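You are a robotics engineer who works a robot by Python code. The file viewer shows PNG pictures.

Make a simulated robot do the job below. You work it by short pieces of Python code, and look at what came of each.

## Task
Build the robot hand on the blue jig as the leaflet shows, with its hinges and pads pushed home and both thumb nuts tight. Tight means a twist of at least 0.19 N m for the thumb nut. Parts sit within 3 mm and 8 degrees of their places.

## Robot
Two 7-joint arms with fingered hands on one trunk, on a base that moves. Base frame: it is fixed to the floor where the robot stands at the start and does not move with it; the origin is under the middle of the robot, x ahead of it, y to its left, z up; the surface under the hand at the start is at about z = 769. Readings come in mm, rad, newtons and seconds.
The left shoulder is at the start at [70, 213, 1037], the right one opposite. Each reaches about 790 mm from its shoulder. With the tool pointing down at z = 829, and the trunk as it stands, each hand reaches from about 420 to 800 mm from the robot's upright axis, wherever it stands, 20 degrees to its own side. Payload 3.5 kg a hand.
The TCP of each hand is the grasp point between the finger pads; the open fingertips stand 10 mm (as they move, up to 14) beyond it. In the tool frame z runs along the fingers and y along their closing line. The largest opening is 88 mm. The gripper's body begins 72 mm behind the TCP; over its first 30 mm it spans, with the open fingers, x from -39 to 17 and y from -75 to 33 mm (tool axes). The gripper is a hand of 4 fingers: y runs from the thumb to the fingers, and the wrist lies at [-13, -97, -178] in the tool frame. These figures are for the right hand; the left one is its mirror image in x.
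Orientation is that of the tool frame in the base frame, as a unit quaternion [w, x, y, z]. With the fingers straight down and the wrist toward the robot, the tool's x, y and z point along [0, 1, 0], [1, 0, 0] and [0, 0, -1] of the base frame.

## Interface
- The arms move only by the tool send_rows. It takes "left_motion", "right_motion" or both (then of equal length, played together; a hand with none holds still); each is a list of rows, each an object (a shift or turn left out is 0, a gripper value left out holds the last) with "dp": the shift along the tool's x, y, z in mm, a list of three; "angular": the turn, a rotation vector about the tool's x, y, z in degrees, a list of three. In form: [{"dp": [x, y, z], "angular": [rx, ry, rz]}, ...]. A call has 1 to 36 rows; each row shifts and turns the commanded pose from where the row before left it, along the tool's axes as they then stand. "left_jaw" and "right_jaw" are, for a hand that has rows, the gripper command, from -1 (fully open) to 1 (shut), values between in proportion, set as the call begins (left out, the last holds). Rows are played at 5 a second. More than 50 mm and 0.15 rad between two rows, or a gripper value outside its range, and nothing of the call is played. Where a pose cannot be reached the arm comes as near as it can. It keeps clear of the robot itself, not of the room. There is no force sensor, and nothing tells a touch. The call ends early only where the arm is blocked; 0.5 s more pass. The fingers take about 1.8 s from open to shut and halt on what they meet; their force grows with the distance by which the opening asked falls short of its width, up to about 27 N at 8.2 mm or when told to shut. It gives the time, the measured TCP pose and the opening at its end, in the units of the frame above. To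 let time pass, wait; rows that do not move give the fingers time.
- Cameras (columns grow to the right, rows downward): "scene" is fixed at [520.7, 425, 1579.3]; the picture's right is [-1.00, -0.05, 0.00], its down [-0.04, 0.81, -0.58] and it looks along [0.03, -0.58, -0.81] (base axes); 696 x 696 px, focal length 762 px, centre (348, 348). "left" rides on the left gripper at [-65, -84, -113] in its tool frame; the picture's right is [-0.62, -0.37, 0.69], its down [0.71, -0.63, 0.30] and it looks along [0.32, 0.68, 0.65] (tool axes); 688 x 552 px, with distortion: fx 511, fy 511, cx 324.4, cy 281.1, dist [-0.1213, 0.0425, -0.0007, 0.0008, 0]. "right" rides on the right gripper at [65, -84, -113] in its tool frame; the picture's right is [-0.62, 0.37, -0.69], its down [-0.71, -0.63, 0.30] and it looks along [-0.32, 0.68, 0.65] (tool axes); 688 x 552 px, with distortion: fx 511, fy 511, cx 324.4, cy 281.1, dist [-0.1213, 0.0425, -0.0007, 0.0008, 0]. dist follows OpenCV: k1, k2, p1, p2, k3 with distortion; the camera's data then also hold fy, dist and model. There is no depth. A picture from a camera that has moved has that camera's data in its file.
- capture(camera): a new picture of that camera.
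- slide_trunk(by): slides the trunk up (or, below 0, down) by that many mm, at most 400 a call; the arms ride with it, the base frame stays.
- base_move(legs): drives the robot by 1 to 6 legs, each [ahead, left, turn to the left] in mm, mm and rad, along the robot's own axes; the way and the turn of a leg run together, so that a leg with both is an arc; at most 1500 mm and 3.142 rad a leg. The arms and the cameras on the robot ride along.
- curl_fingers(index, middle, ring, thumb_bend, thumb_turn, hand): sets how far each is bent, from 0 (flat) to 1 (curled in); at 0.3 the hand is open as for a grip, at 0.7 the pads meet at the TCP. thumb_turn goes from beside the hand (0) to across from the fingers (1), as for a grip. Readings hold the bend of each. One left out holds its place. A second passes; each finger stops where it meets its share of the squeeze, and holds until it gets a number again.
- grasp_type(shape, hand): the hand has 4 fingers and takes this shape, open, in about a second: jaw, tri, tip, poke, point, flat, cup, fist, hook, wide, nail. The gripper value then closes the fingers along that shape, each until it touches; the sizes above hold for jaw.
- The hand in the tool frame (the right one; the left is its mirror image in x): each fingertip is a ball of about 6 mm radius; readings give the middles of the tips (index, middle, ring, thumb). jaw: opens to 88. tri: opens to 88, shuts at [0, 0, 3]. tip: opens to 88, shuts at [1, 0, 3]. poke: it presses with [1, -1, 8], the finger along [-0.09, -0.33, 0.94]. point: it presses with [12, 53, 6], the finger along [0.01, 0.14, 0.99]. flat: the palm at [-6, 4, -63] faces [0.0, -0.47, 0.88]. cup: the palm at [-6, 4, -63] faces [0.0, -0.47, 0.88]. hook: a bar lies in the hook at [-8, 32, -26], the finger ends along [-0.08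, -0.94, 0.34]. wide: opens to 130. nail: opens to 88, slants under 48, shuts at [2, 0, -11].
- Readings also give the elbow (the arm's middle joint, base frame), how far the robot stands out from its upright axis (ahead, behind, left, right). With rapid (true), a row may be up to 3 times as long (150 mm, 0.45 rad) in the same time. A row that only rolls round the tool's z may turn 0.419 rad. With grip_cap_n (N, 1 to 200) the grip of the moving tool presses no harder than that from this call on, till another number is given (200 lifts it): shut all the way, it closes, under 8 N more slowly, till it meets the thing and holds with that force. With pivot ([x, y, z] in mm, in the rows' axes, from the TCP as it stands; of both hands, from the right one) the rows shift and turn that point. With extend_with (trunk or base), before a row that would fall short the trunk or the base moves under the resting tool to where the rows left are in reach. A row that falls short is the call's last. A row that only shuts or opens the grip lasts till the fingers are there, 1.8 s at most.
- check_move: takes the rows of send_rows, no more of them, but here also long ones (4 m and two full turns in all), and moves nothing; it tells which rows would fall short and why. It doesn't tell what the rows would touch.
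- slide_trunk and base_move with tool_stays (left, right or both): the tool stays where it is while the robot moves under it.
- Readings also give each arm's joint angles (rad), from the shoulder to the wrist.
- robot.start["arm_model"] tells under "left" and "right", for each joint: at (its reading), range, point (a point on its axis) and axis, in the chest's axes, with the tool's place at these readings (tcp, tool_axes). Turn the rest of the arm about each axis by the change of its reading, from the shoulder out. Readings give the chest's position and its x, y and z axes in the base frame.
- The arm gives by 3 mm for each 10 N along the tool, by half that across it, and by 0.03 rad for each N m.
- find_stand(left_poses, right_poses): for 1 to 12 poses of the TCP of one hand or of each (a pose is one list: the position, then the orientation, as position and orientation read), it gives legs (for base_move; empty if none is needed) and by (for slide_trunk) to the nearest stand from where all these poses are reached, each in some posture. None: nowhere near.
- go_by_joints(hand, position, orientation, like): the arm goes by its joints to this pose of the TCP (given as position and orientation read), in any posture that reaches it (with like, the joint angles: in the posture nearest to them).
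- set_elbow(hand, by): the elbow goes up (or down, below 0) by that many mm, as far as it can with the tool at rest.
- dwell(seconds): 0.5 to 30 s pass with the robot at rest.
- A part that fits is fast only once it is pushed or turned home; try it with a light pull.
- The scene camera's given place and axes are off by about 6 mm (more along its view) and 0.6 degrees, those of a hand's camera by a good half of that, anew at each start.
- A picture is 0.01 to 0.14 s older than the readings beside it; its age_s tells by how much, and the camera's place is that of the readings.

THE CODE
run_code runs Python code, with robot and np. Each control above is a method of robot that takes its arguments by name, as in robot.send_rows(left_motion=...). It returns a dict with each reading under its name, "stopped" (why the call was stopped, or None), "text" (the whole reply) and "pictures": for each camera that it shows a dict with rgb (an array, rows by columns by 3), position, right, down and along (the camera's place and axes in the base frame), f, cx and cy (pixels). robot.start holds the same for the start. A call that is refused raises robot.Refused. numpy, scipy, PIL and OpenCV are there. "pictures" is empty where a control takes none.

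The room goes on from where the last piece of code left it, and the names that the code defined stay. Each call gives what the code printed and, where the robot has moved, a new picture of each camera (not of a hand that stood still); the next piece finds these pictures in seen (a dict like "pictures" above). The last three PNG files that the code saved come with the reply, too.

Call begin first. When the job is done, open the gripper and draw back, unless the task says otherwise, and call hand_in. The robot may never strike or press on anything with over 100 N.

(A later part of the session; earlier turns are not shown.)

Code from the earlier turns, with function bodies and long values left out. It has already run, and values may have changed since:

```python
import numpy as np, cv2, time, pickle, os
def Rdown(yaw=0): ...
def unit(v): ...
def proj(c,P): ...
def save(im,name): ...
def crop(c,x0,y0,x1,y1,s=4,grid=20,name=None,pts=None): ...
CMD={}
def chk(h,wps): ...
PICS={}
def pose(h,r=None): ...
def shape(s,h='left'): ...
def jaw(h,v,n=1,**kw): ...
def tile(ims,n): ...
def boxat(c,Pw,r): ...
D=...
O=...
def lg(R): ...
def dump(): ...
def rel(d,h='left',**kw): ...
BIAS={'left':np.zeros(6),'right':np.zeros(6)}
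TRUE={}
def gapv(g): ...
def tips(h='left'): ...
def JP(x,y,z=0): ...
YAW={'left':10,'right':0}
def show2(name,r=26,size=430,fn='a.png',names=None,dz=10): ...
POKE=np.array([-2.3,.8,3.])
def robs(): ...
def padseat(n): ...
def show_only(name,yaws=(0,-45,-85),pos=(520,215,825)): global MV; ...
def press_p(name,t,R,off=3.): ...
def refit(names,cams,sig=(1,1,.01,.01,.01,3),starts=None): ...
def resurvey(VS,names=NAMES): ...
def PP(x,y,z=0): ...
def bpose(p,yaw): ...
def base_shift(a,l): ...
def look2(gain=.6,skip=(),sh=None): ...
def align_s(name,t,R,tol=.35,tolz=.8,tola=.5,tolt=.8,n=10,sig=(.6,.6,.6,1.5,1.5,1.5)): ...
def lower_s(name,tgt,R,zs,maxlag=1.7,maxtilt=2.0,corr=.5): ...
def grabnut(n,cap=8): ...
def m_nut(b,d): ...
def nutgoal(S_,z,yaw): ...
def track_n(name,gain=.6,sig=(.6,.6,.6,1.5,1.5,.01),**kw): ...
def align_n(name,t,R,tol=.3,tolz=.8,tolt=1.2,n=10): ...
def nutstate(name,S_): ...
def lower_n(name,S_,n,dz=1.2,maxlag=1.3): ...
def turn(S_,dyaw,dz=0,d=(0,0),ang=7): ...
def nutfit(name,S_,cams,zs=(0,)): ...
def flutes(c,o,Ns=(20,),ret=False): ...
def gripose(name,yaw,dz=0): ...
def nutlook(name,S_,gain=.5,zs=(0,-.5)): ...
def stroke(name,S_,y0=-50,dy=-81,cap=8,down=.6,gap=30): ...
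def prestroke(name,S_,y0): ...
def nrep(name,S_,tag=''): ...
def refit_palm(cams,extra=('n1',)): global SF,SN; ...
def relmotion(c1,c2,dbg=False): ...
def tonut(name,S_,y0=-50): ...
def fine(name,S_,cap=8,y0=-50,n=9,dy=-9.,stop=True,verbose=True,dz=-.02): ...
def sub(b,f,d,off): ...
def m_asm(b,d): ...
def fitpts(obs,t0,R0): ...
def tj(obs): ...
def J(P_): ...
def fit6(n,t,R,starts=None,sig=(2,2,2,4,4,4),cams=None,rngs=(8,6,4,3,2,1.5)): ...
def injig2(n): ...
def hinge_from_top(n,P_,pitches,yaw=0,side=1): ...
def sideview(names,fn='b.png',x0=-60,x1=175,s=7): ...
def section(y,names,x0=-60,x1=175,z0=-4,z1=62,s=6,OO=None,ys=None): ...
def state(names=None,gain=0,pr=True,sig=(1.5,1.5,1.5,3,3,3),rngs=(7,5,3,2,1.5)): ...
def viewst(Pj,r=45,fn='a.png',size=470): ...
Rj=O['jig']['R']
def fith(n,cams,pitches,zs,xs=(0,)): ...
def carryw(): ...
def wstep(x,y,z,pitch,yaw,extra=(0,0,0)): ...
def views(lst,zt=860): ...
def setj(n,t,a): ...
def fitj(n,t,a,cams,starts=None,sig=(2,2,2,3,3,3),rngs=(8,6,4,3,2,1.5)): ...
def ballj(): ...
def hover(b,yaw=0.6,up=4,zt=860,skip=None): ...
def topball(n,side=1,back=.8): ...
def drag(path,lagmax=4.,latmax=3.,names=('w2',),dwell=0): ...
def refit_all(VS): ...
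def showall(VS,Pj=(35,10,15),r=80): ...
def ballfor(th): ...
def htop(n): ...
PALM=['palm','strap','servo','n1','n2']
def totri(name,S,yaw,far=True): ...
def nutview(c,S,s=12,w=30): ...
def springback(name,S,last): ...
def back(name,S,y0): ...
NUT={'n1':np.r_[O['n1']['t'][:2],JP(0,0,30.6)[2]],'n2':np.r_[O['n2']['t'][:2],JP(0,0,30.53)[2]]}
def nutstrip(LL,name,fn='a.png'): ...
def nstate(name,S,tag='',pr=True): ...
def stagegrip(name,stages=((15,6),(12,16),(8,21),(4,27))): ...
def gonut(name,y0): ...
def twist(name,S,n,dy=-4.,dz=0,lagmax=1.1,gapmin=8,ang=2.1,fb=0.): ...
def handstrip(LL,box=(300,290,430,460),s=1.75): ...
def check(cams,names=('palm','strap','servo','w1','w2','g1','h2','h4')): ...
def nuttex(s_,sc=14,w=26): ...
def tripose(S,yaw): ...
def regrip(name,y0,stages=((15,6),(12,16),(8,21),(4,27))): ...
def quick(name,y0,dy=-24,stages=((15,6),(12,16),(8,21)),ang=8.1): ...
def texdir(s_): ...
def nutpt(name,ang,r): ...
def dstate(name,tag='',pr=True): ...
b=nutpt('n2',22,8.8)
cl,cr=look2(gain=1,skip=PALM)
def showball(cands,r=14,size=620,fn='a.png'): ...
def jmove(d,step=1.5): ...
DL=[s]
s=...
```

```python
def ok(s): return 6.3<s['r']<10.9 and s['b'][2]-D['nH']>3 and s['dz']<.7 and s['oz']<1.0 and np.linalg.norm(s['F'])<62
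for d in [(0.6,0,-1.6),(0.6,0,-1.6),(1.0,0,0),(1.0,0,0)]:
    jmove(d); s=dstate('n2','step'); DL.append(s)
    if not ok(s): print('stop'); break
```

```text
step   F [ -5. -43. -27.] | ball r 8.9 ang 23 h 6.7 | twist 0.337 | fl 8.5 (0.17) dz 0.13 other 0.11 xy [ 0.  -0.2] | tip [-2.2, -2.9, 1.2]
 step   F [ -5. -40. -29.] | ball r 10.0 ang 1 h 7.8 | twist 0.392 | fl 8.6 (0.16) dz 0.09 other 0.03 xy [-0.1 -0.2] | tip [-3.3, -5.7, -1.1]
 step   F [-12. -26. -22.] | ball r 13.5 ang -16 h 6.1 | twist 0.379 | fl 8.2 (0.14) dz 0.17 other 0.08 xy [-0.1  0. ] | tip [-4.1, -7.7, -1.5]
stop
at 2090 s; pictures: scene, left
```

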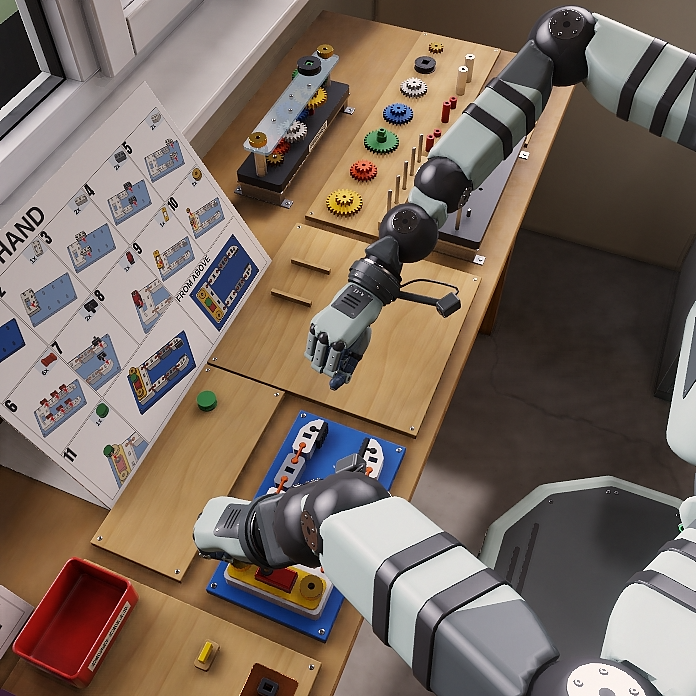

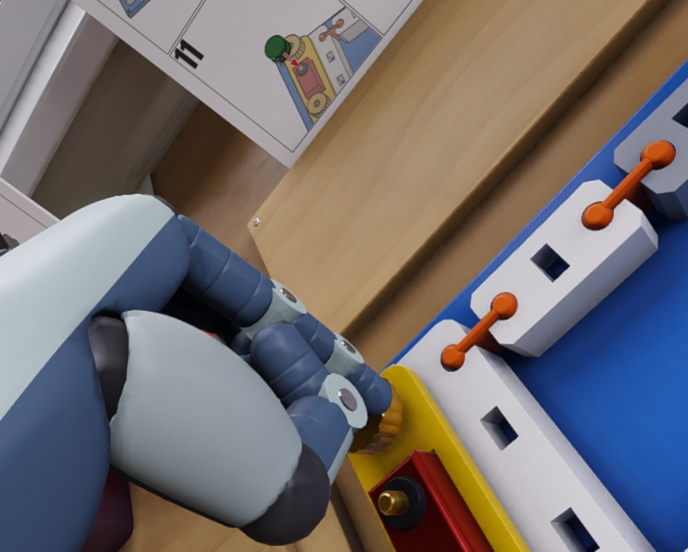

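```python
jmove((-1.5,3.5,7),step=4); s=dstate('n2','unload'); jmove((0,0,8),step=4); s=dstate('n2','free')
def nutstrip2(LL,fn='a.png',a0=150,a1=330):
    ims=[]
    for s_ in LL:
        p,R=s_['true']; Sx=p+R@s_['q']-[0,0,4.3]
        r=np.arange(14.5,9,-1/14); ph=np.radians(np.arange(a0,a1,.2)); Pw=Sx+np.stack([r[:,None]*np.cos(ph),r[:,None]*np.sin(ph),np.full((len(r),len(ph)),D['nH'])],-1)
        uv=np.nan_to_num(proj(s_['cl'],Pw)).astype(np.float32); im=cv2.remap(np.ascontiguousarray(s_['cl']['rgb']),uv[...,0],uv[...,1],cv2.INTER_CUBIC); im=np.clip((im/255.)**.55*255,0,255).astype(np.uint8)
        for k in range(20): cv2.line(im,(k*90,0),(k*90,10),(0,255,0),1)
        cv2.putText(im,'fl %.1f'%(s_['fl']),(4,70),0,.5,(255,255,255),1); ims.append(im)
    save(np.vstack(ims),fn)
nutstrip2(DL+[s]); save(tile(handstrip(DL[-6:],box=(310,310,440,480)),8),'b.png')
```

```text
unload F [-12.   1.  -0.] | ball r 11.3 ang -9 h 6.0 | twist 0.015 | fl 8.1 (0.16) dz 0.13 other 0.32 xy [-0.   0.5] | tip [-3.4, -5.2, -0.8]
 free   F [-4. -2.  4.] | ball r 9.2 ang 19 h 10.6 | twist 0.010 | fl 8.6 (0.17) dz 0.18 other -0.02 xy [-0.1  0.2] | tip [-2.3, -1.0, 1.3]
at 2092 s; pictures: scene, left, a.png, b.png
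```

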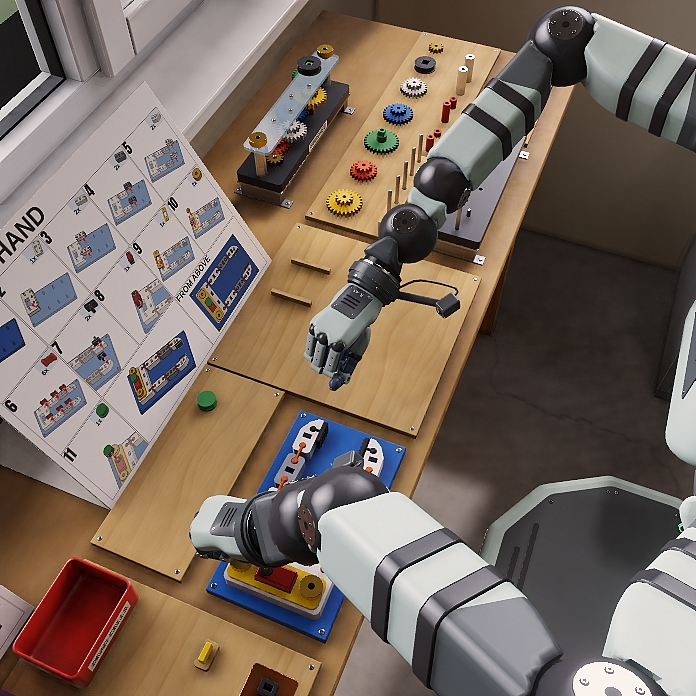

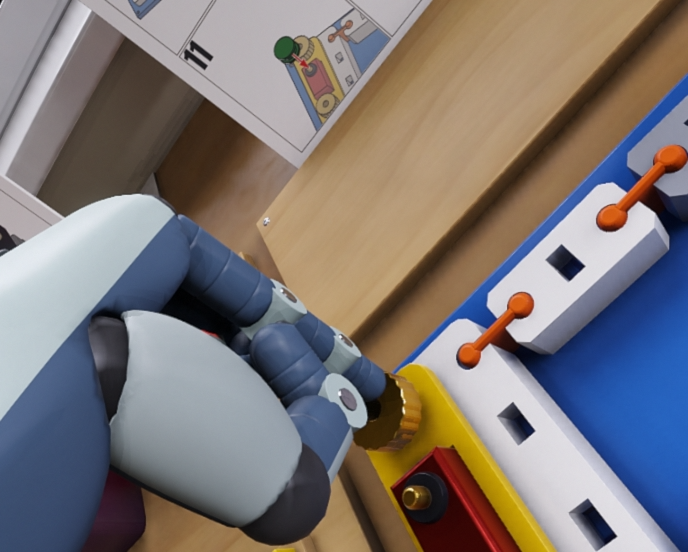

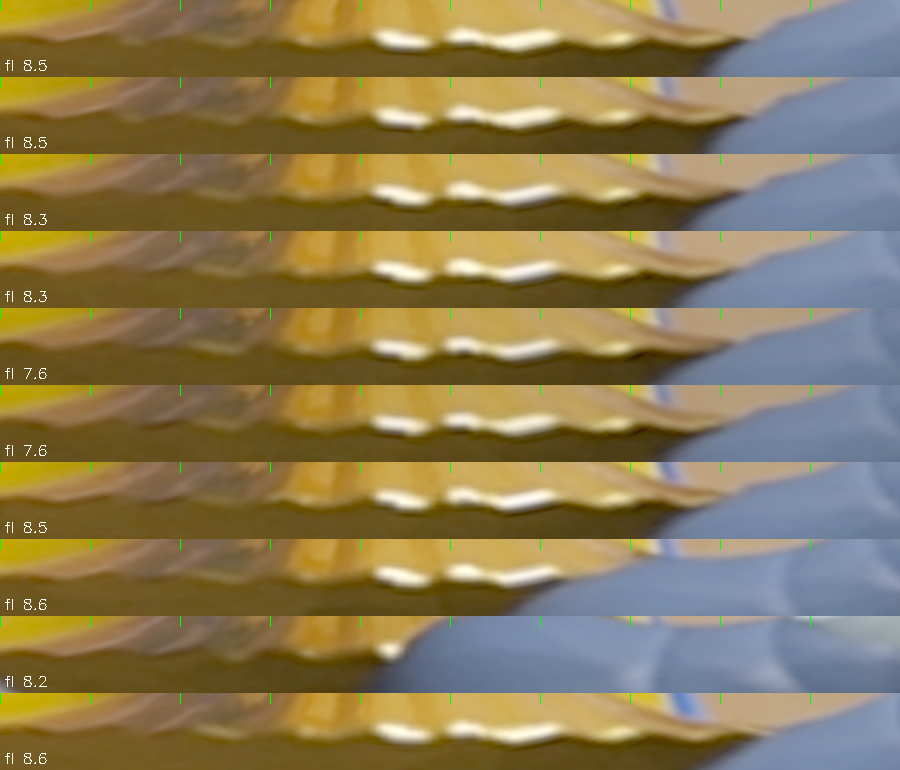

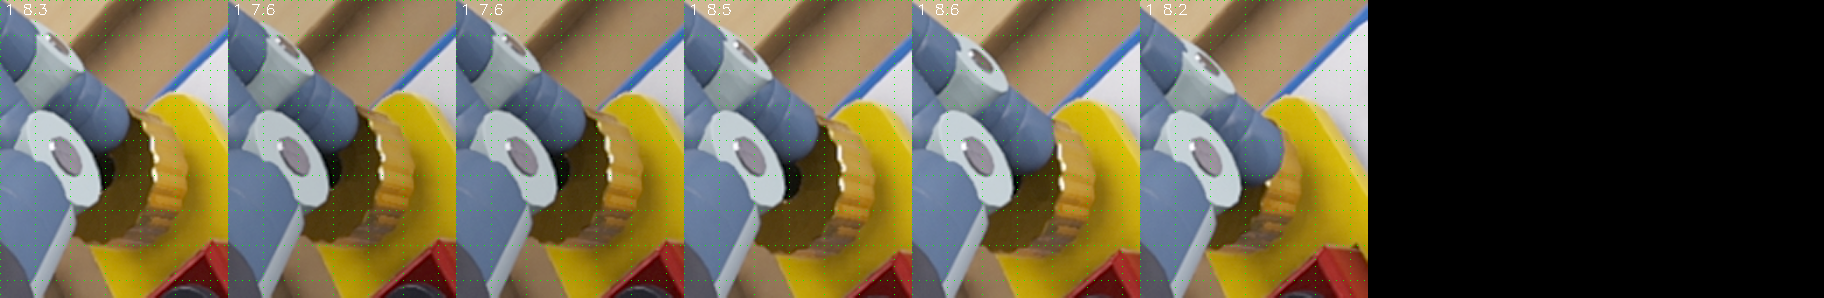

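```python
for s_ in DL+[s]:
    r=s_['cl']['reading']; pm,Rm=pose('left',r); pc,Rc=s_['cl']['cmd']['left']
    print('e',s_['e'].round(1),'rot(jig)',(Rj.T@s_['ea']).round(2),'| readings-cmd',(Rj.T@(pm-pc)).round(1),(Rj.T@lg(Rm@Rc.T)).round(2),'bend',r['left_bend'][0],'tip',s_['T'],'t',r['t'])
print(robot.start['text'][:1500])
```

```text
e [0.8 0.5 6.5] rot(jig) [ 0.21  0.13 -0.01] | readings-cmd [-5.  -9.4 13.6] [0.75 0.36 0.19] bend 0.72 tip [-2.3  0.2  0.8] t 2084.9
e [0.8 1.7 6.6] rot(jig) [ 0.26  0.12 -0.01] | readings-cmd [-4.9 -8.3 13.7] [0.75 0.36 0.19] bend 0.72 tip [-2.3  0.2  0.8] t 2085.2
e [1.  1.5 7.2] rot(jig) [ 0.36  0.1  -0.02] | readings-cmd [-3.  -8.5 13.9] [0.75 0.36 0.19] bend 0.71 tip [-1.1 -0.2  2.5] t 2085.9
e [1.1 2.6 7.2] rot(jig) [0.44 0.09 0.03] | readings-cmd [-2.9 -7.4 13.9] [0.91 0.38 0.19] bend 0.71 tip [-1.1 -0.2  2.5] t 2086.6
e [1.2 3.3 7.4] rot(jig) [0.53 0.08 0.04] | readings-cmd [-2.8 -7.1 14.3] [1.01 0.32 0.19] bend 0.71 tip [-1.1 -0.2  2.5] t 2087.1
e [1.4 4.4 7.2] rot(jig) [0.69 0.07 0.12] | readings-cmd [-2.6 -6.1 14.3] [1.26 0.28 0.29] bend 0.71 tip [-1.1 -0.2  2.5] t 2087.8
e [0.8 6.5 8.2] rot(jig) [0.75 0.09 0.16] | readings-cmd [-3.5 -3.9 14.7] [1.16 0.35 0.29] bend 0.72 tip [-2.2 -2.9  1.2] t 2088.7
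e [0.7 5.9 8.6] rot(jig) [0.7  0.1  0.21] | readings-cmd [-4.3 -4.  15.5] [1.16 0.35 0.29] bend 0.73 tip [-3.3 -5.7 -1.1] t 2089.6
e [1.8 3.9 6.6] rot(jig) [0.33 0.11 0.04] | readings-cmd [-3.4 -7.5 14.4] [0.75 0.36 0.19] bend 0.75 tip [-4.1 -7.7 -1.5] t 2090.3
e [ 0.6  0.4 -1.2] rot(jig) [-0.36  0.22 -0.02] | readings-cmd [ -4.  -10.2   5.5] [0.09 0.41 0.09] bend 0.71 tip [-2.3 -1.   1.3] t 2092.0
t: 0.0
left_position: [489.1, 169.9, 1025.8]
left_orientation: [0.0, 0.707, 0.707, 0.0]
left_finger_gap: 87.6
left_shape: jaw
left_bend: [0.3, 0.3, 0.3, 0.3, 0.97]
left_fingertips: [[-5.4, 48.5, 2.5], [8.8, 50.2, 3.0], [23.2, 50.1, -0.2], [-0.5, -50.0, 1.0]]
left_joint angles: [2.964, 0.304, 0.45, 2.004, 0.565, -0.354, -0.103]
left_elbow: [145.2, 290.0, 1315.4]
right_position: [448.8, -296.2, 1080.1]
right_orientation: [-0.001, 0.707, 0.707, -0.001]
right_finger_gap: 87.7
right_shape: jaw
right_bend: [0.3, 0.3, 0.3, 0.3, 0.97]
right_fingertips: [[5.6, 49.5, 2.2], [-8.9, 49.6, 3.2], [-23.3, 50.0, 0.3], [0.2, -50.0, 1.0]]
right_joint angles: [2.964, -0.318, -0.833, 1.946, -0.895, -0.496, 0.038]
right_elbow: [138.8, -140.3, 1315.6]
trunk travel left (down, up): [-600.0, 240.0]
robot x, y, heading: [-0.6, 3.1, 0.004]
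stands out: [553.0, 265.0, 356.0, 351.0]
chest position: [2.3, 0.6, 1036.7]
chest axes: [[1.0, 0.0, -0.0022], [0.0, 1.0, -0.0001], [0.0022, 0.0001, 1.0]]
at 2092 s; pictures: none, as the robot has not moved
```

```python
rel((0,0,22),step=8)
b=nutpt('n1',-82,8.8); hover(b,yaw=-89,up=3,zt=850)
cl,cr=look2(gain=1,skip=PALM); check([cl,cr],('palm',)); s=dstate('n1','hover'); showball([tips()[0],(-2.3,-2,1.6)])
```

```text
at [475.1  346.01 822.32] err [-0.34 -0.06  0.27] [0.46 0.25 0.29] tries 3 n (1466, 0.24)
  ball [-25.1 -49.4  48.6]
  palm [[0.17, 0.08, 0.29], [0.02, 0.07, 0.81]] (406, 519)
   n1 [-26.18 -40.51  30.69] flute 17.6
   n2 [-27.29  39.66  30.74] flute 8.2
 hover  F [-0. -0.  0.] | ball r 8.9 ang -81 h 8.8 | twist 0.000 | fl 17.2 (0.21) dz 0.10 other 0.22 xy [-0.  -0.1] | tip [-1.4, -2.3, 1.8]
at 2099 s; pictures: scene, left, a.png
```

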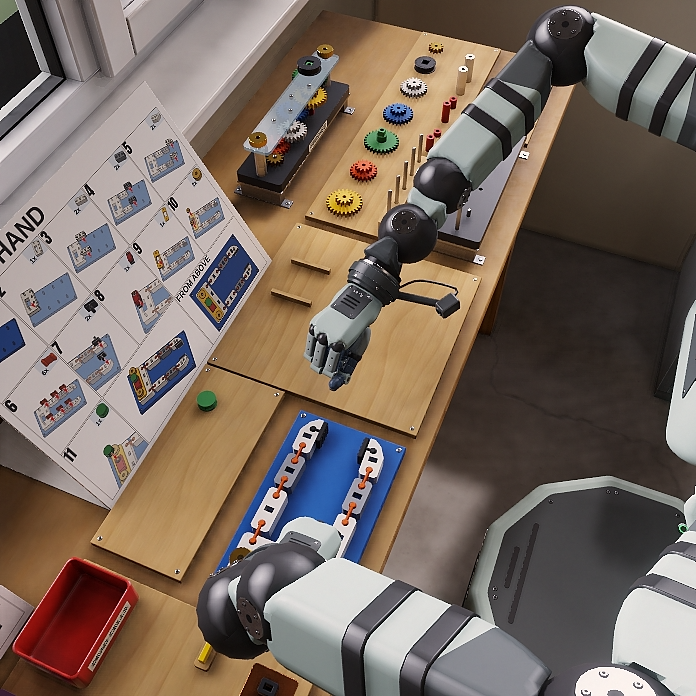

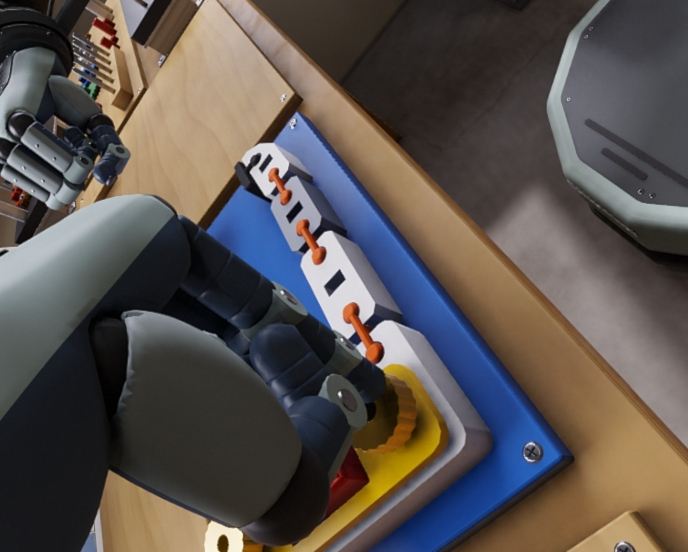

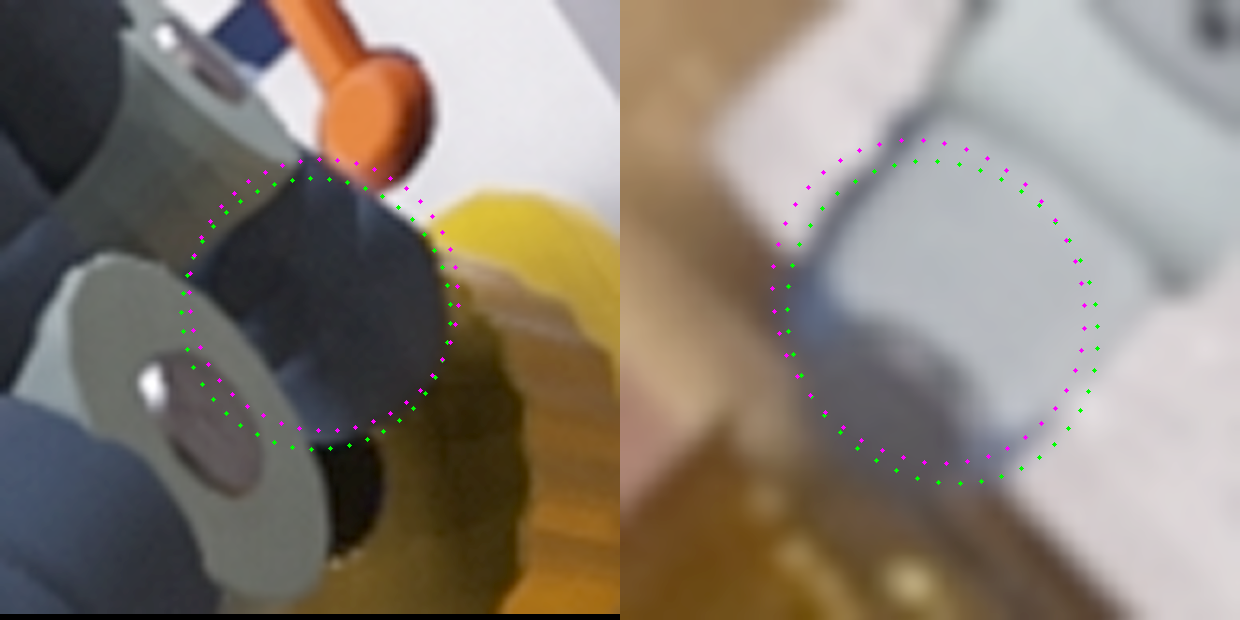

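```python
jmove((0,0,-3.0)); s=dstate('n1','touch'); DN=[]
for i in range(5):
    jmove((0,0,-2)); s=dstate('n1','press')
    if s['F'][2]<-22 or not ok(s): break
DN.append(s); f0=s['fl']
if ok(s):
    for i in range(6):
        jmove((-1.1,0,-.2)); s=dstate('n1','drag'); DN.append(s)
        if not ok(s) or s['tq']>.27 or abs((s['fl']-f0+9)%18-9)>3.5: break
if s['tq']>.27 or not ok(s):
    e=s['e']; jmove((e[0]*.9,e[1]*.9,e[2]*.9),step=4); s=dstate('n1','unload'); jmove((0,0,8),step=4); s=dstate('n1','free')
nutstrip2(DN+[s],a0=60,a1=240)
```

```text
touch  F [-1. -2. -1.] | ball r 8.7 ang -80 h 6.3 | twist 0.009 | fl 17.6 (0.23) dz 0.02 other 0.33 xy [ 0.1 -0.1] | tip [-1.4, -2.3, 1.8]
 press  F [-1. -2. -8.] | ball r 8.7 ang -79 h 6.3 | twist 0.011 | fl 17.7 (0.24) dz -0.01 other 0.48 xy [ 0.1 -0.1] | tip [-1.4, -2.3, 1.8]
 press  F [  2.  -2. -14.] | ball r 8.4 ang -83 h 6.2 | twist -0.013 | fl 17.8 (0.21) dz -0.01 other 0.52 xy [ 0.  -0.2] | tip [-1.4, -2.3, 1.8]
 press  F [ -0.  -2. -21.] | ball r 8.7 ang -80 h 6.4 | twist 0.005 | fl 17.6 (0.21) dz -0.01 other 0.57 xy [ 0.1 -0.1] | tip [-1.4, -2.3, 1.8]
 press  F [  0.  -2. -28.] | ball r 8.7 ang -81 h 6.3 | twist -0.002 | fl 17.4 (0.23) dz -0.00 other 0.55 xy [ 0.1 -0.1] | tip [-1.4, -2.3, 1.8]
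 drag   F [ -4.  -2. -29.] | ball r 10.0 ang -74 h 6.2 | twist 0.038 | fl 0.1 (0.22) dz -0.02 other 0.52 xy [ 0.1 -0.1] | tip [-2.4, -0.5, 1.9]
 drag   F [-10.  -1. -30.] | ball r 10.0 ang -76 h 6.4 | twist 0.095 | fl 17.7 (0.20) dz -0.03 other 0.56 xy [ 0.1 -0.1] | tip [-2.4, -0.5, 1.9]
 drag   F [ -6.   1. -32.] | ball r 10.1 ang -80 h 5.6 | twist 0.061 | fl 17.5 (0.21) dz -0.04 other 0.57 xy [ 0.2 -0.1] | tip [-2.3, 0.3, 3.2]
 drag   F [ -9.   2. -33.] | ball r 10.4 ang -81 h 5.9 | twist 0.086 | fl 17.7 (0.19) dz -0.02 other 0.52 xy [ 0.2 -0.1] | tip [-2.5, 1.0, 3.0]
 drag   F [-10.   1. -34.] | ball r 9.6 ang -80 h 5.8 | twist 0.090 | fl 17.2 (0.19) dz -0.06 other 0.51 xy [0.3 0. ] | tip [-1.7, 1.8, 3.2]
 drag   F [-12.   2. -35.] | ball r 9.1 ang -84 h 5.9 | twist 0.107 | fl 16.8 (0.20) dz -0.04 other 0.56 xy [0.3 0.1] | tip [-1.1, 1.9, 3.2]
at 2106 s; pictures: scene, left, a.png
```

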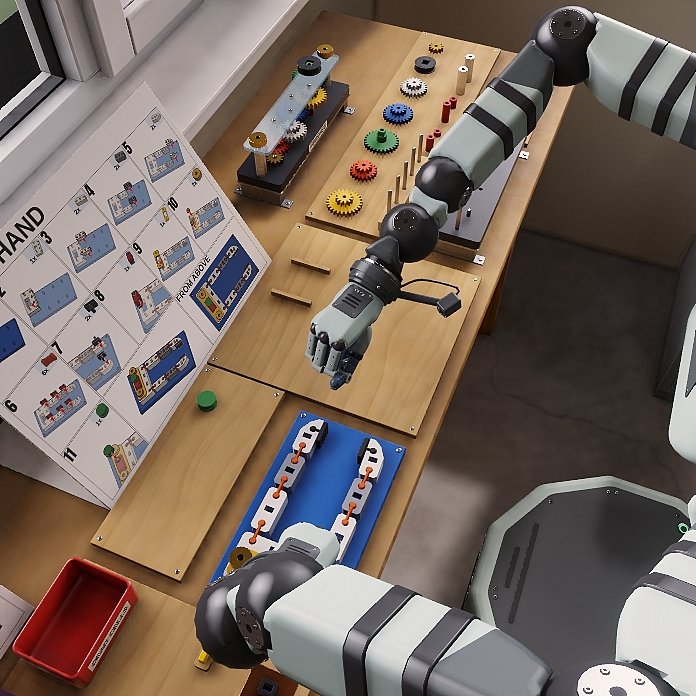

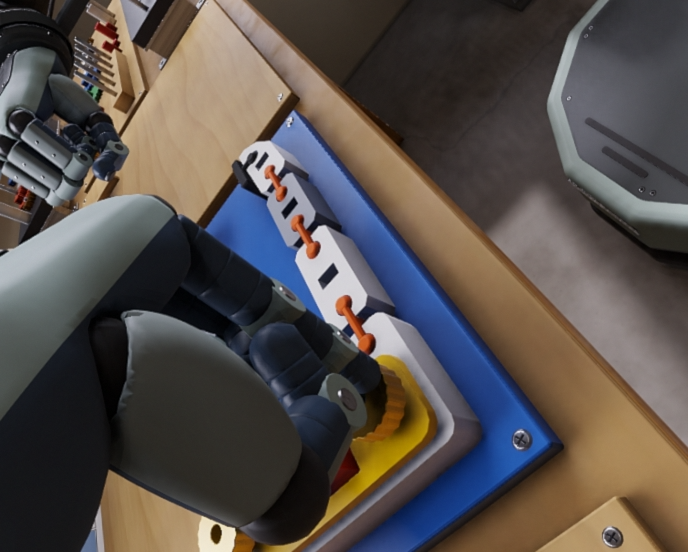

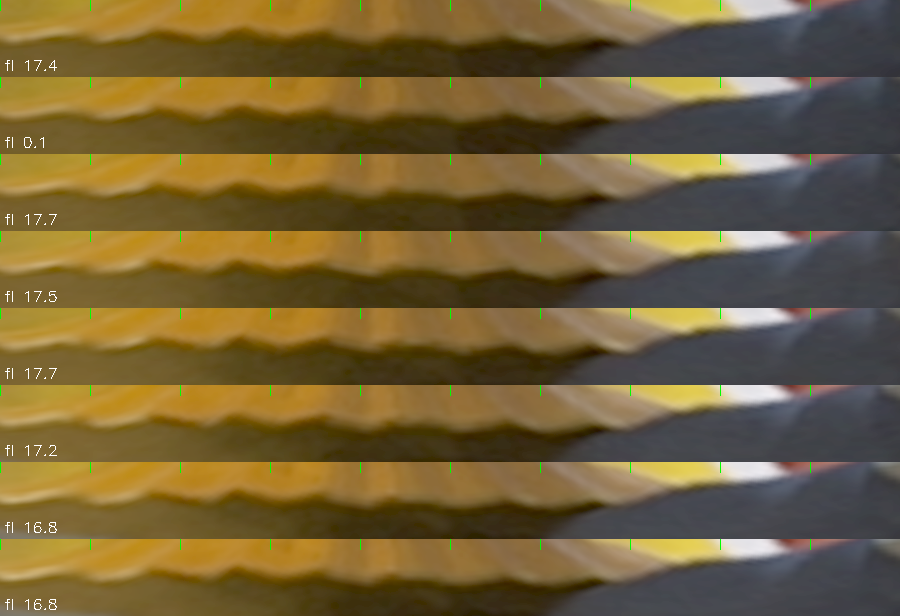

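```python
for i in range(7):
    jmove((-1.2,0.1,.3)); s=dstate('n1','drag'); DN.append(s)
    if not ok(s) or s['tq']>.27 or abs((s['fl']-f0+9)%18-9)>4.5: break
if s['tq']>.27 or not ok(s):
    e=s['e']; jmove((e[0]*.9,e[1]*.9,e[2]*.9),step=4); s=dstate('n1','unload'); jmove((0,0,8),step=4); s=dstate('n1','free')
nutstrip2(DN[6:]+[s],a0=60,a1=240)
```

```text
drag   F [-10.   3. -35.] | ball r 8.8 ang -81 h 5.9 | twist 0.086 | fl 17.3 (0.20) dz -0.04 other 0.51 xy [0.4 0.1] | tip [-0.6, 3.7, 3.4]
 drag   F [-12.   5. -34.] | ball r 9.8 ang -79 h 6.0 | twist 0.107 | fl 17.2 (0.20) dz -0.06 other 0.58 xy [0.4 0.2] | tip [-1.4, 5.1, 3.4]
 drag   F [-14.   5. -34.] | ball r 9.8 ang -84 h 6.2 | twist 0.128 | fl 16.6 (0.13) dz -0.07 other 0.51 xy [0.5 0.3] | tip [-1.4, 5.1, 3.4]
 drag   F [-20.   6. -33.] | ball r 9.8 ang -84 h 6.3 | twist 0.191 | fl 16.1 (0.13) dz -0.06 other 0.55 xy [0.6 0.4] | tip [-1.4, 5.1, 3.4]
 drag   F [-27.   3. -31.] | ball r 9.2 ang -95 h 5.8 | twist 0.247 | fl 9.5 (0.10) dz 0.11 other 0.49 xy [0.8 0.3] | tip [-1.1, 3.6, 3.4]
at 2109 s; pictures: scene, left, a.png
```

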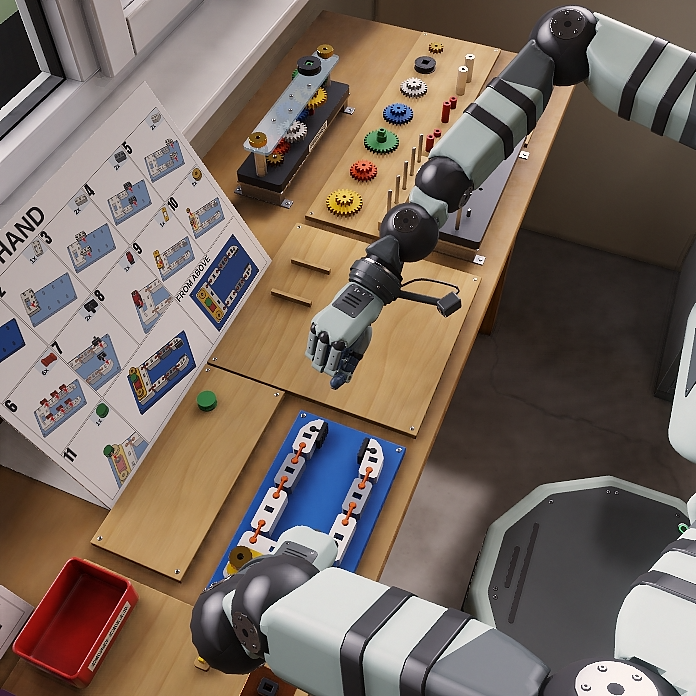

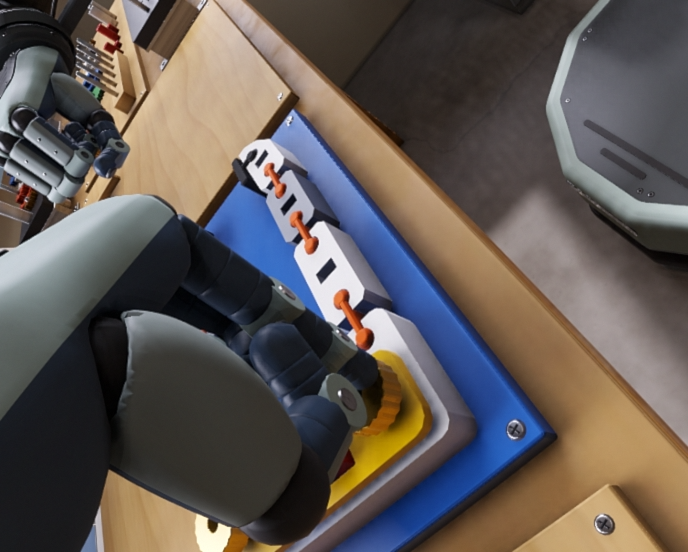

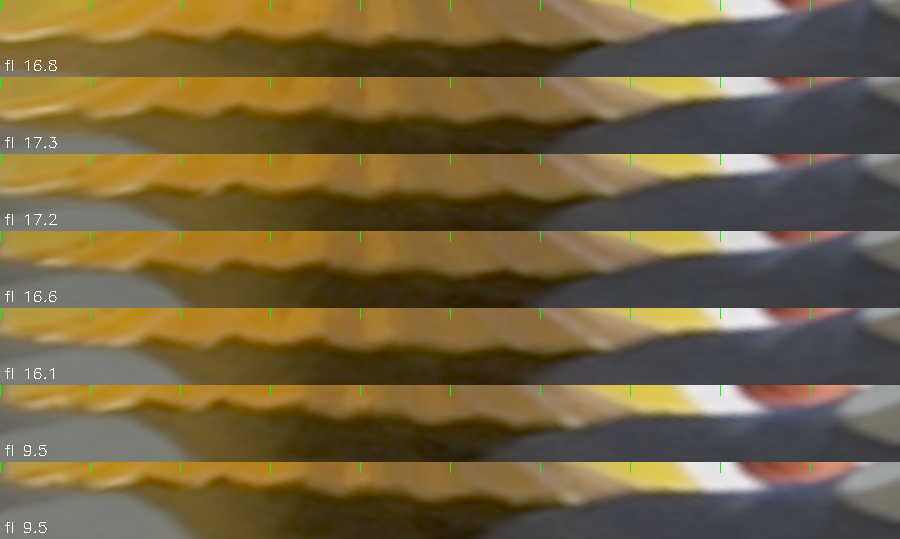

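```python
s=dstate('n1','hold'); DN.append(s)
if ok(s) and s['tq']<.28: jmove((-0.9,0.1,0)); s=dstate('n1','drag'); DN.append(s)
e=s['e']; jmove((e[0]*.9+2,e[1]*.9,e[2]*.9),step=4); s=dstate('n1','unload'); jmove((0,0,8),step=4); s=dstate('n1','free')
cl,cr=PICS['l2']; check([cl,cr],('palm',)); s=dstate('n1','free')
nutstrip2(DN[:1]+DN[-4:]+[s],a0=60,a1=240)
```

```text
hold   F [-27.   3. -31.] | ball r 9.2 ang -95 h 5.8 | twist 0.247 | fl 9.4 (0.11) dz 0.12 other 0.49 xy [0.8 0.3] | tip [-1.1, 3.6, 3.4]
 drag   F [-31.   3. -31.] | ball r 9.3 ang -85 h 5.1 | twist 0.282 | fl 8.8 (0.08) dz 0.22 other 0.51 xy [0.8 0.2] | tip [-1.2, 5.6, 3.9]
 unload F [11.  7. -1.] | ball r 12.5 ang -119 h 6.4 | twist -0.079 | fl 7.1 (0.18) dz 0.28 other 0.43 xy [0.7 0. ] | tip [-2.0, -1.0, 1.8]
 free   F [9. 2. 3.] | ball r 10.7 ang -112 h 12.8 | twist -0.079 | fl 9.4 (0.14) dz 0.35 other 0.21 xy [1.  0.1] | tip [-1.5, 0.6, 2.1]
  palm [[0.16, 0.34, 0.3], [-0.02, 0.11, -0.89]] (407, 533)
   n1 [-26.29 -39.56  30.98] flute 9.2
   n2 [-26.52  40.54  30.73] flute 5.2
 free   F [9. 2. 3.] | ball r 10.7 ang -110 h 13.0 | twist -0.082 | fl 13.4 (0.13) dz 0.18 other 0.19 xy [0.2 0.5] | tip [-1.5, 0.6, 2.1]
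at 2111 s; pictures: scene, left, a.png
```

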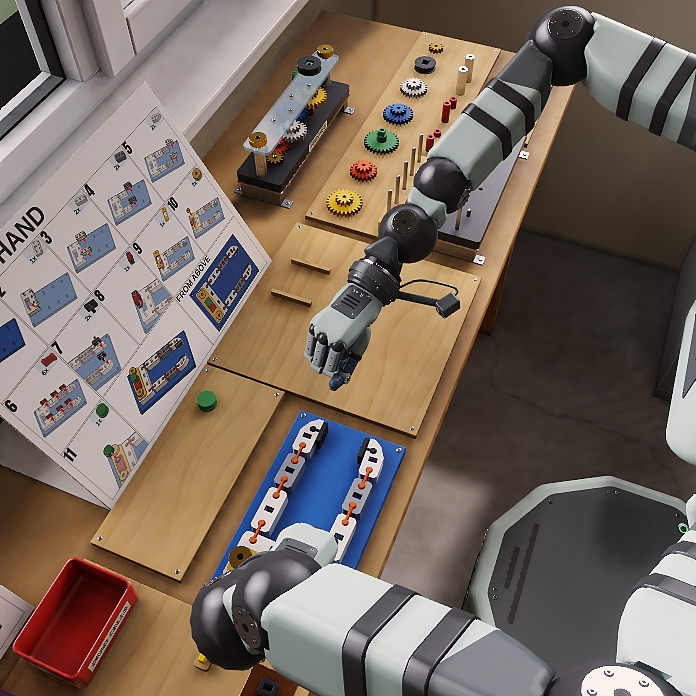

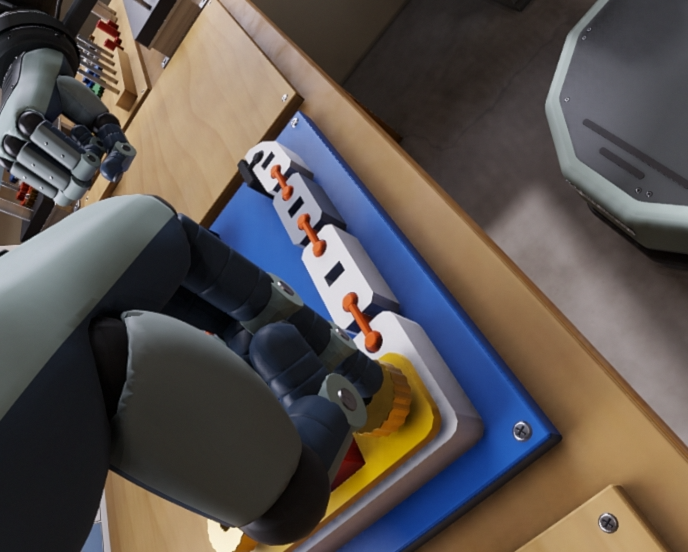

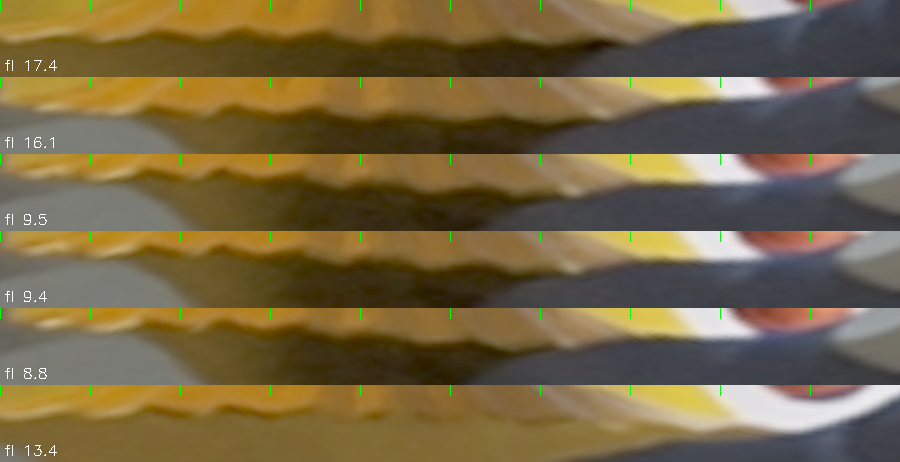

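```python
rel((0,0,20),step=8); shape('tip'); jaw('left',gapv(36),grip_cap_n=8)
MOV=PALM
VS=views([((505,350,850),-75),((540,350,850),-55)])
for n in NUT: NUT[n][:2]=PP(-27.04,-40 if n=='n1' else 40)[:2]
for n in ['palm','strap','servo','w1','w2','g1','g2','tipF','tipN']:
    t,a=injig2(n); fitj(n,t,a,VS,sig=(1,1,1,2,2,2),rngs=(5,3,2,1.5))
for n in ['n1','n2']:
    O[n]['t']=NUT[n].copy(); t,a=injig2(n); fitj(n,t,(0,0,a[2]),VS,sig=(1,1,1,1,1,.01),rngs=(4,3,2,1.5)); NUT[n][:2]=O[n]['t'][:2]; print('    flutes',[np.round(flutes(c,O[n]),2).tolist() for c in VS[:2]])
for n in ['h1','h2','h3','h4','h5','h6','p1','p2']:
    t,a=injig2(n); fitj(n,t,a,VS,sig=(1,1,1,2,2,2),rngs=(3,2,1.5))
ims=[]
for c in VS[:2]:
    b=boxat(c,JP(-20,0,25),70); ims.append(crop(c,*b,900/(b[2]-b[0]),grid=0))
save(tile(ims,2),'a.png'); dump()
```

```text
[505.47 349.73 849.4 ] (1962, 0.18) [0.1  0.09 0.12]
[539.91 348.99 849.87] (2357, 0.16) [0.08 0.09 0.08]
  palm [[0.36, 0.34, 0.33], [0.09, -0.37, -0.87]] (837, 1064)
  strap [[-27.74, -0.2, 21.14], [0.15, 0.88, -0.9]] (438, 701)
  servo [[-28.33, 1.0, 2.0], [0.88, 1.9, -0.36]] (340, 680)
  w1   [[41.38, -42.01, 0.22], [-0.27, 0.07, -0.88]] (691, 800)
  w2   [[41.28, 42.27, 0.3], [0.07, -0.05, -0.56]] (558, 659)
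  g1   [[93.96, 41.89, 0.28], [0.11, 0.09, -1.92]] (442, 595)
  g2   [[93.99, -42.26, 0.17], [-0.26, -0.04, -0.76]] (517, 668)
  tipF [[143.04, 41.91, 0.25], [0.12, -0.11, 1.89]] (504, 599)
  tipN [[143.18, -41.81, 0.18], [-0.08, -0.03, 3.54]] (416, 510)
  n1   [[-27.36, -39.48, 30.51], [-0.29, -0.09, 89.4]] (241, 506)
    flutes [[-1.68, 0.2], [-1.39, 0.22]]
  n2   [[-26.15, 40.63, 30.7], [0.14, 0.06, 89.4]] (174, 301)
    flutes [[nan, nan], [7.1, 0.18]]
  h1   [[118.05, 42.82, -0.58], [3.44, -0.4, -0.62]] (120, 281)
  h2   [[12.49, -41.42, -0.42], [0.22, -0.12, 1.34]] (115, 315)
  h3   [[70.44, 42.76, -0.25], [2.52, -0.37, -0.28]] (79, 189)
  h4   [[12.75, 42.67, -0.35], [1.43, -0.52, 0.07]] (131, 287)
  h5   [[118.2, -42.68, -0.4], [0.49, 0.34, -0.59]] (132, 291)
  h6   [[70.5, -41.94, -0.38], [0.2, -0.13, -0.44]] (129, 300)
  p1   [[153.65, -36.71, -0.13], [1.49, -0.34, 92.1]] (89, 272)
  p2   [[154.04, 39.48, -0.33], [-0.37, 0.18, -89.04]] (233, 421)
at 2119 s; pictures: scene, left, a.png
```

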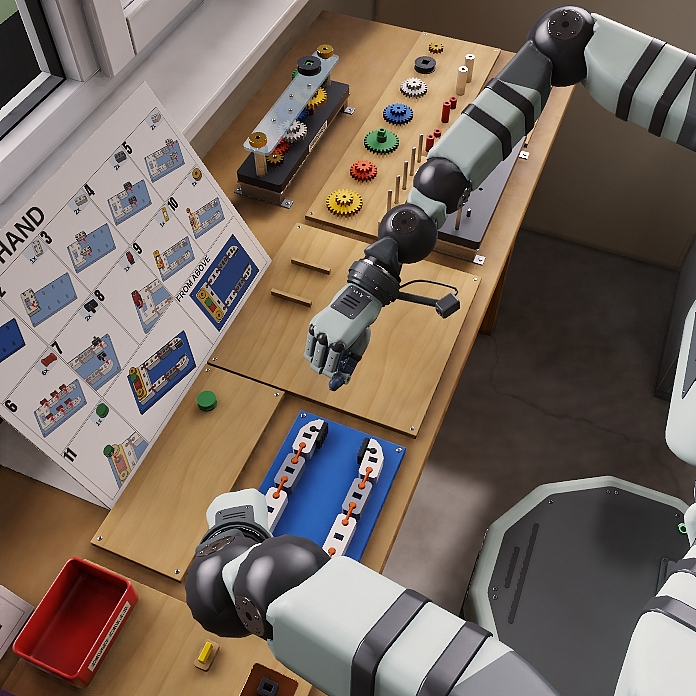

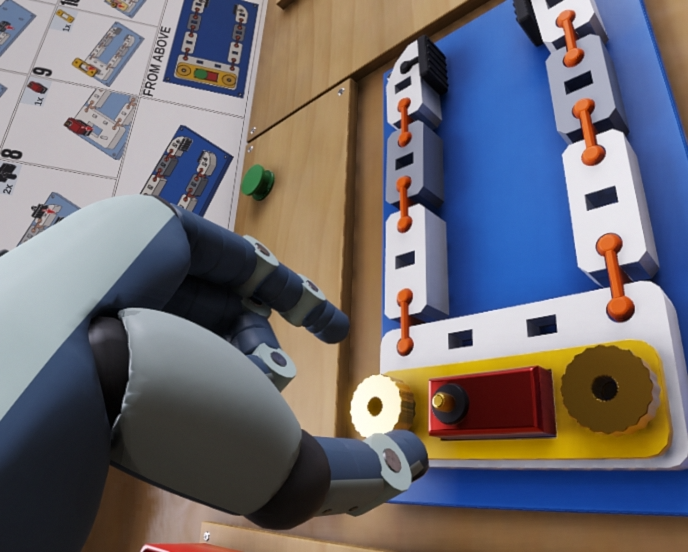

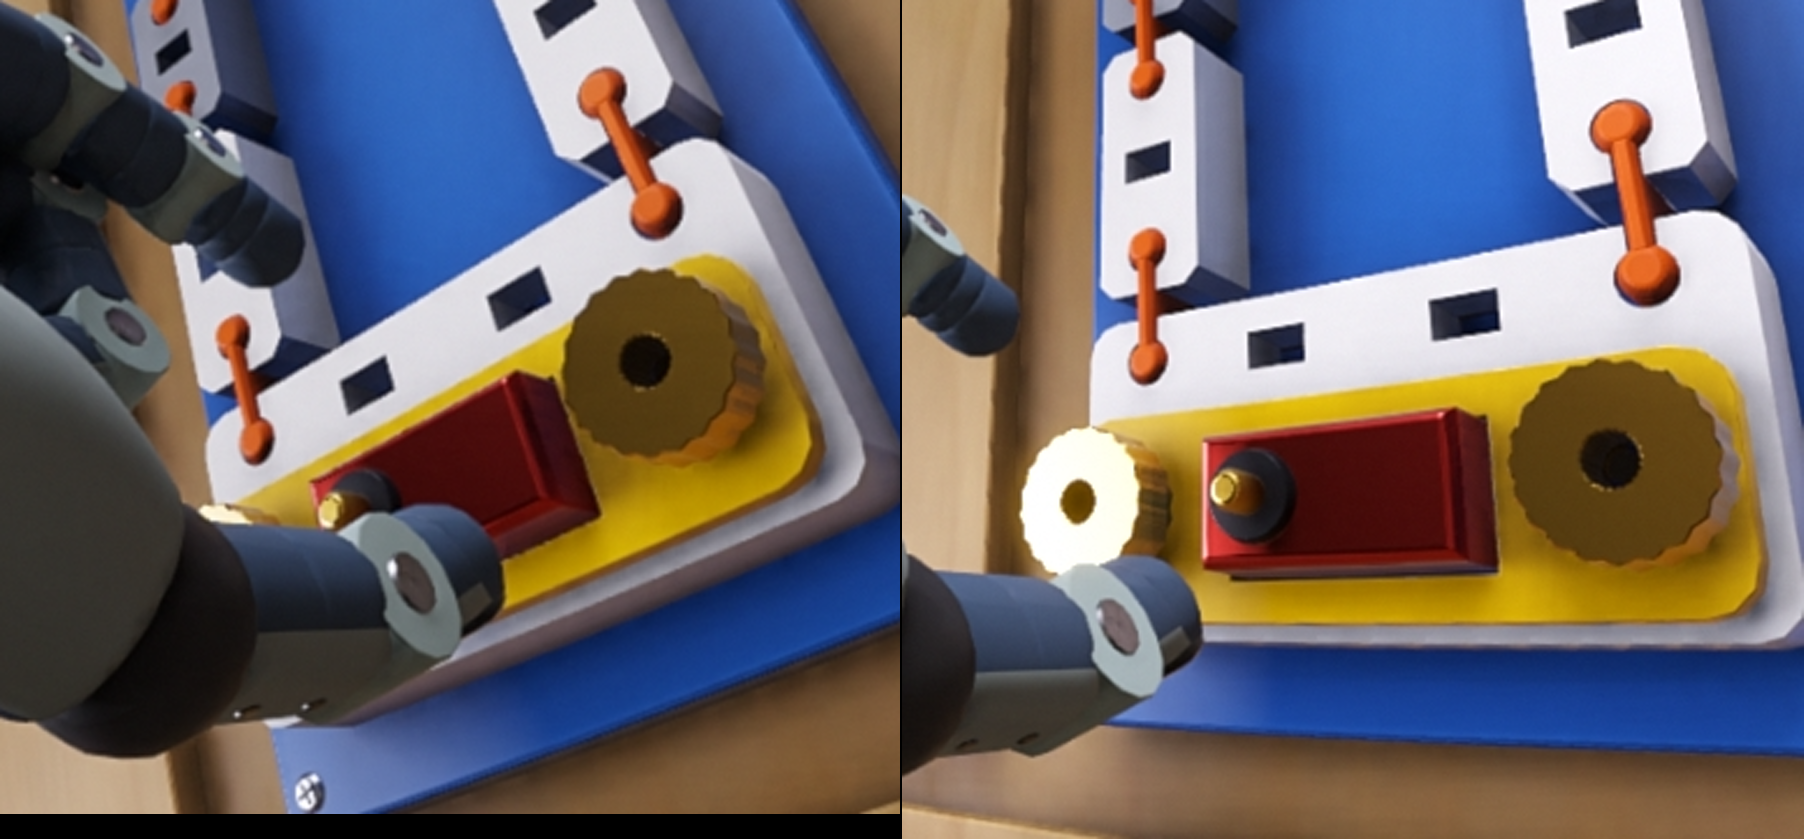

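```python
print(O['spool']['t'])
for y in (0,-20,-40,-55,-70):
    R=Rdown(y); p=O['spool']['t']; print(y,chk('left',[(np.array([600,280,870.]),Rdown((y-55)/2)),(p+[0,0,70],R),(p+[0,0,9],R)])[:170].replace('\n',' '))
c=DL[0]['cl']; c2=PICS['l2'][0]
save(tile([crop(c,170,0,400,170,4,grid=0),crop(c2,205,140,300,225,8,grid=0)],2),'a.png')
```

```text
[707.   177.74 769.16]
0 every row is in reach left fingertips at the last pose, as now bent (base frame): [[741.0, -75.0, 781.0], [718.0, -59.0, 823.0], [719.0, -45.0, 830.0], [695.0, -58.0, 781
-20 every row is in reach left fingertips at the last pose, as now bent (base frame): [[737.0, -82.0, 781.0], [721.0, -59.0, 823.0], [727.0, -47.0, 830.0], [699.0, -51.0, 781
-40 every row is in reach left fingertips at the last pose, as now bent (base frame): [[730.0, -88.0, 781.0], [723.0, -61.0, 823.0], [733.0, -51.0, 830.0], [706.0, -45.0, 781
-55 every row is in reach left fingertips at the last pose, as now bent (base frame): [[724.0, -90.0, 781.0], [725.0, -62.0, 823.0], [736.0, -56.0, 830.0], [711.0, -43.0, 781
-70 every row is in reach left fingertips at the last pose, as now bent (base frame): [[718.0, -91.0, 781.0], [726.0, -64.0, 823.0], [739.0, -61.0, 830.0], [718.0, -42.0, 781
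at 2119 s; pictures: scene, a.png
```

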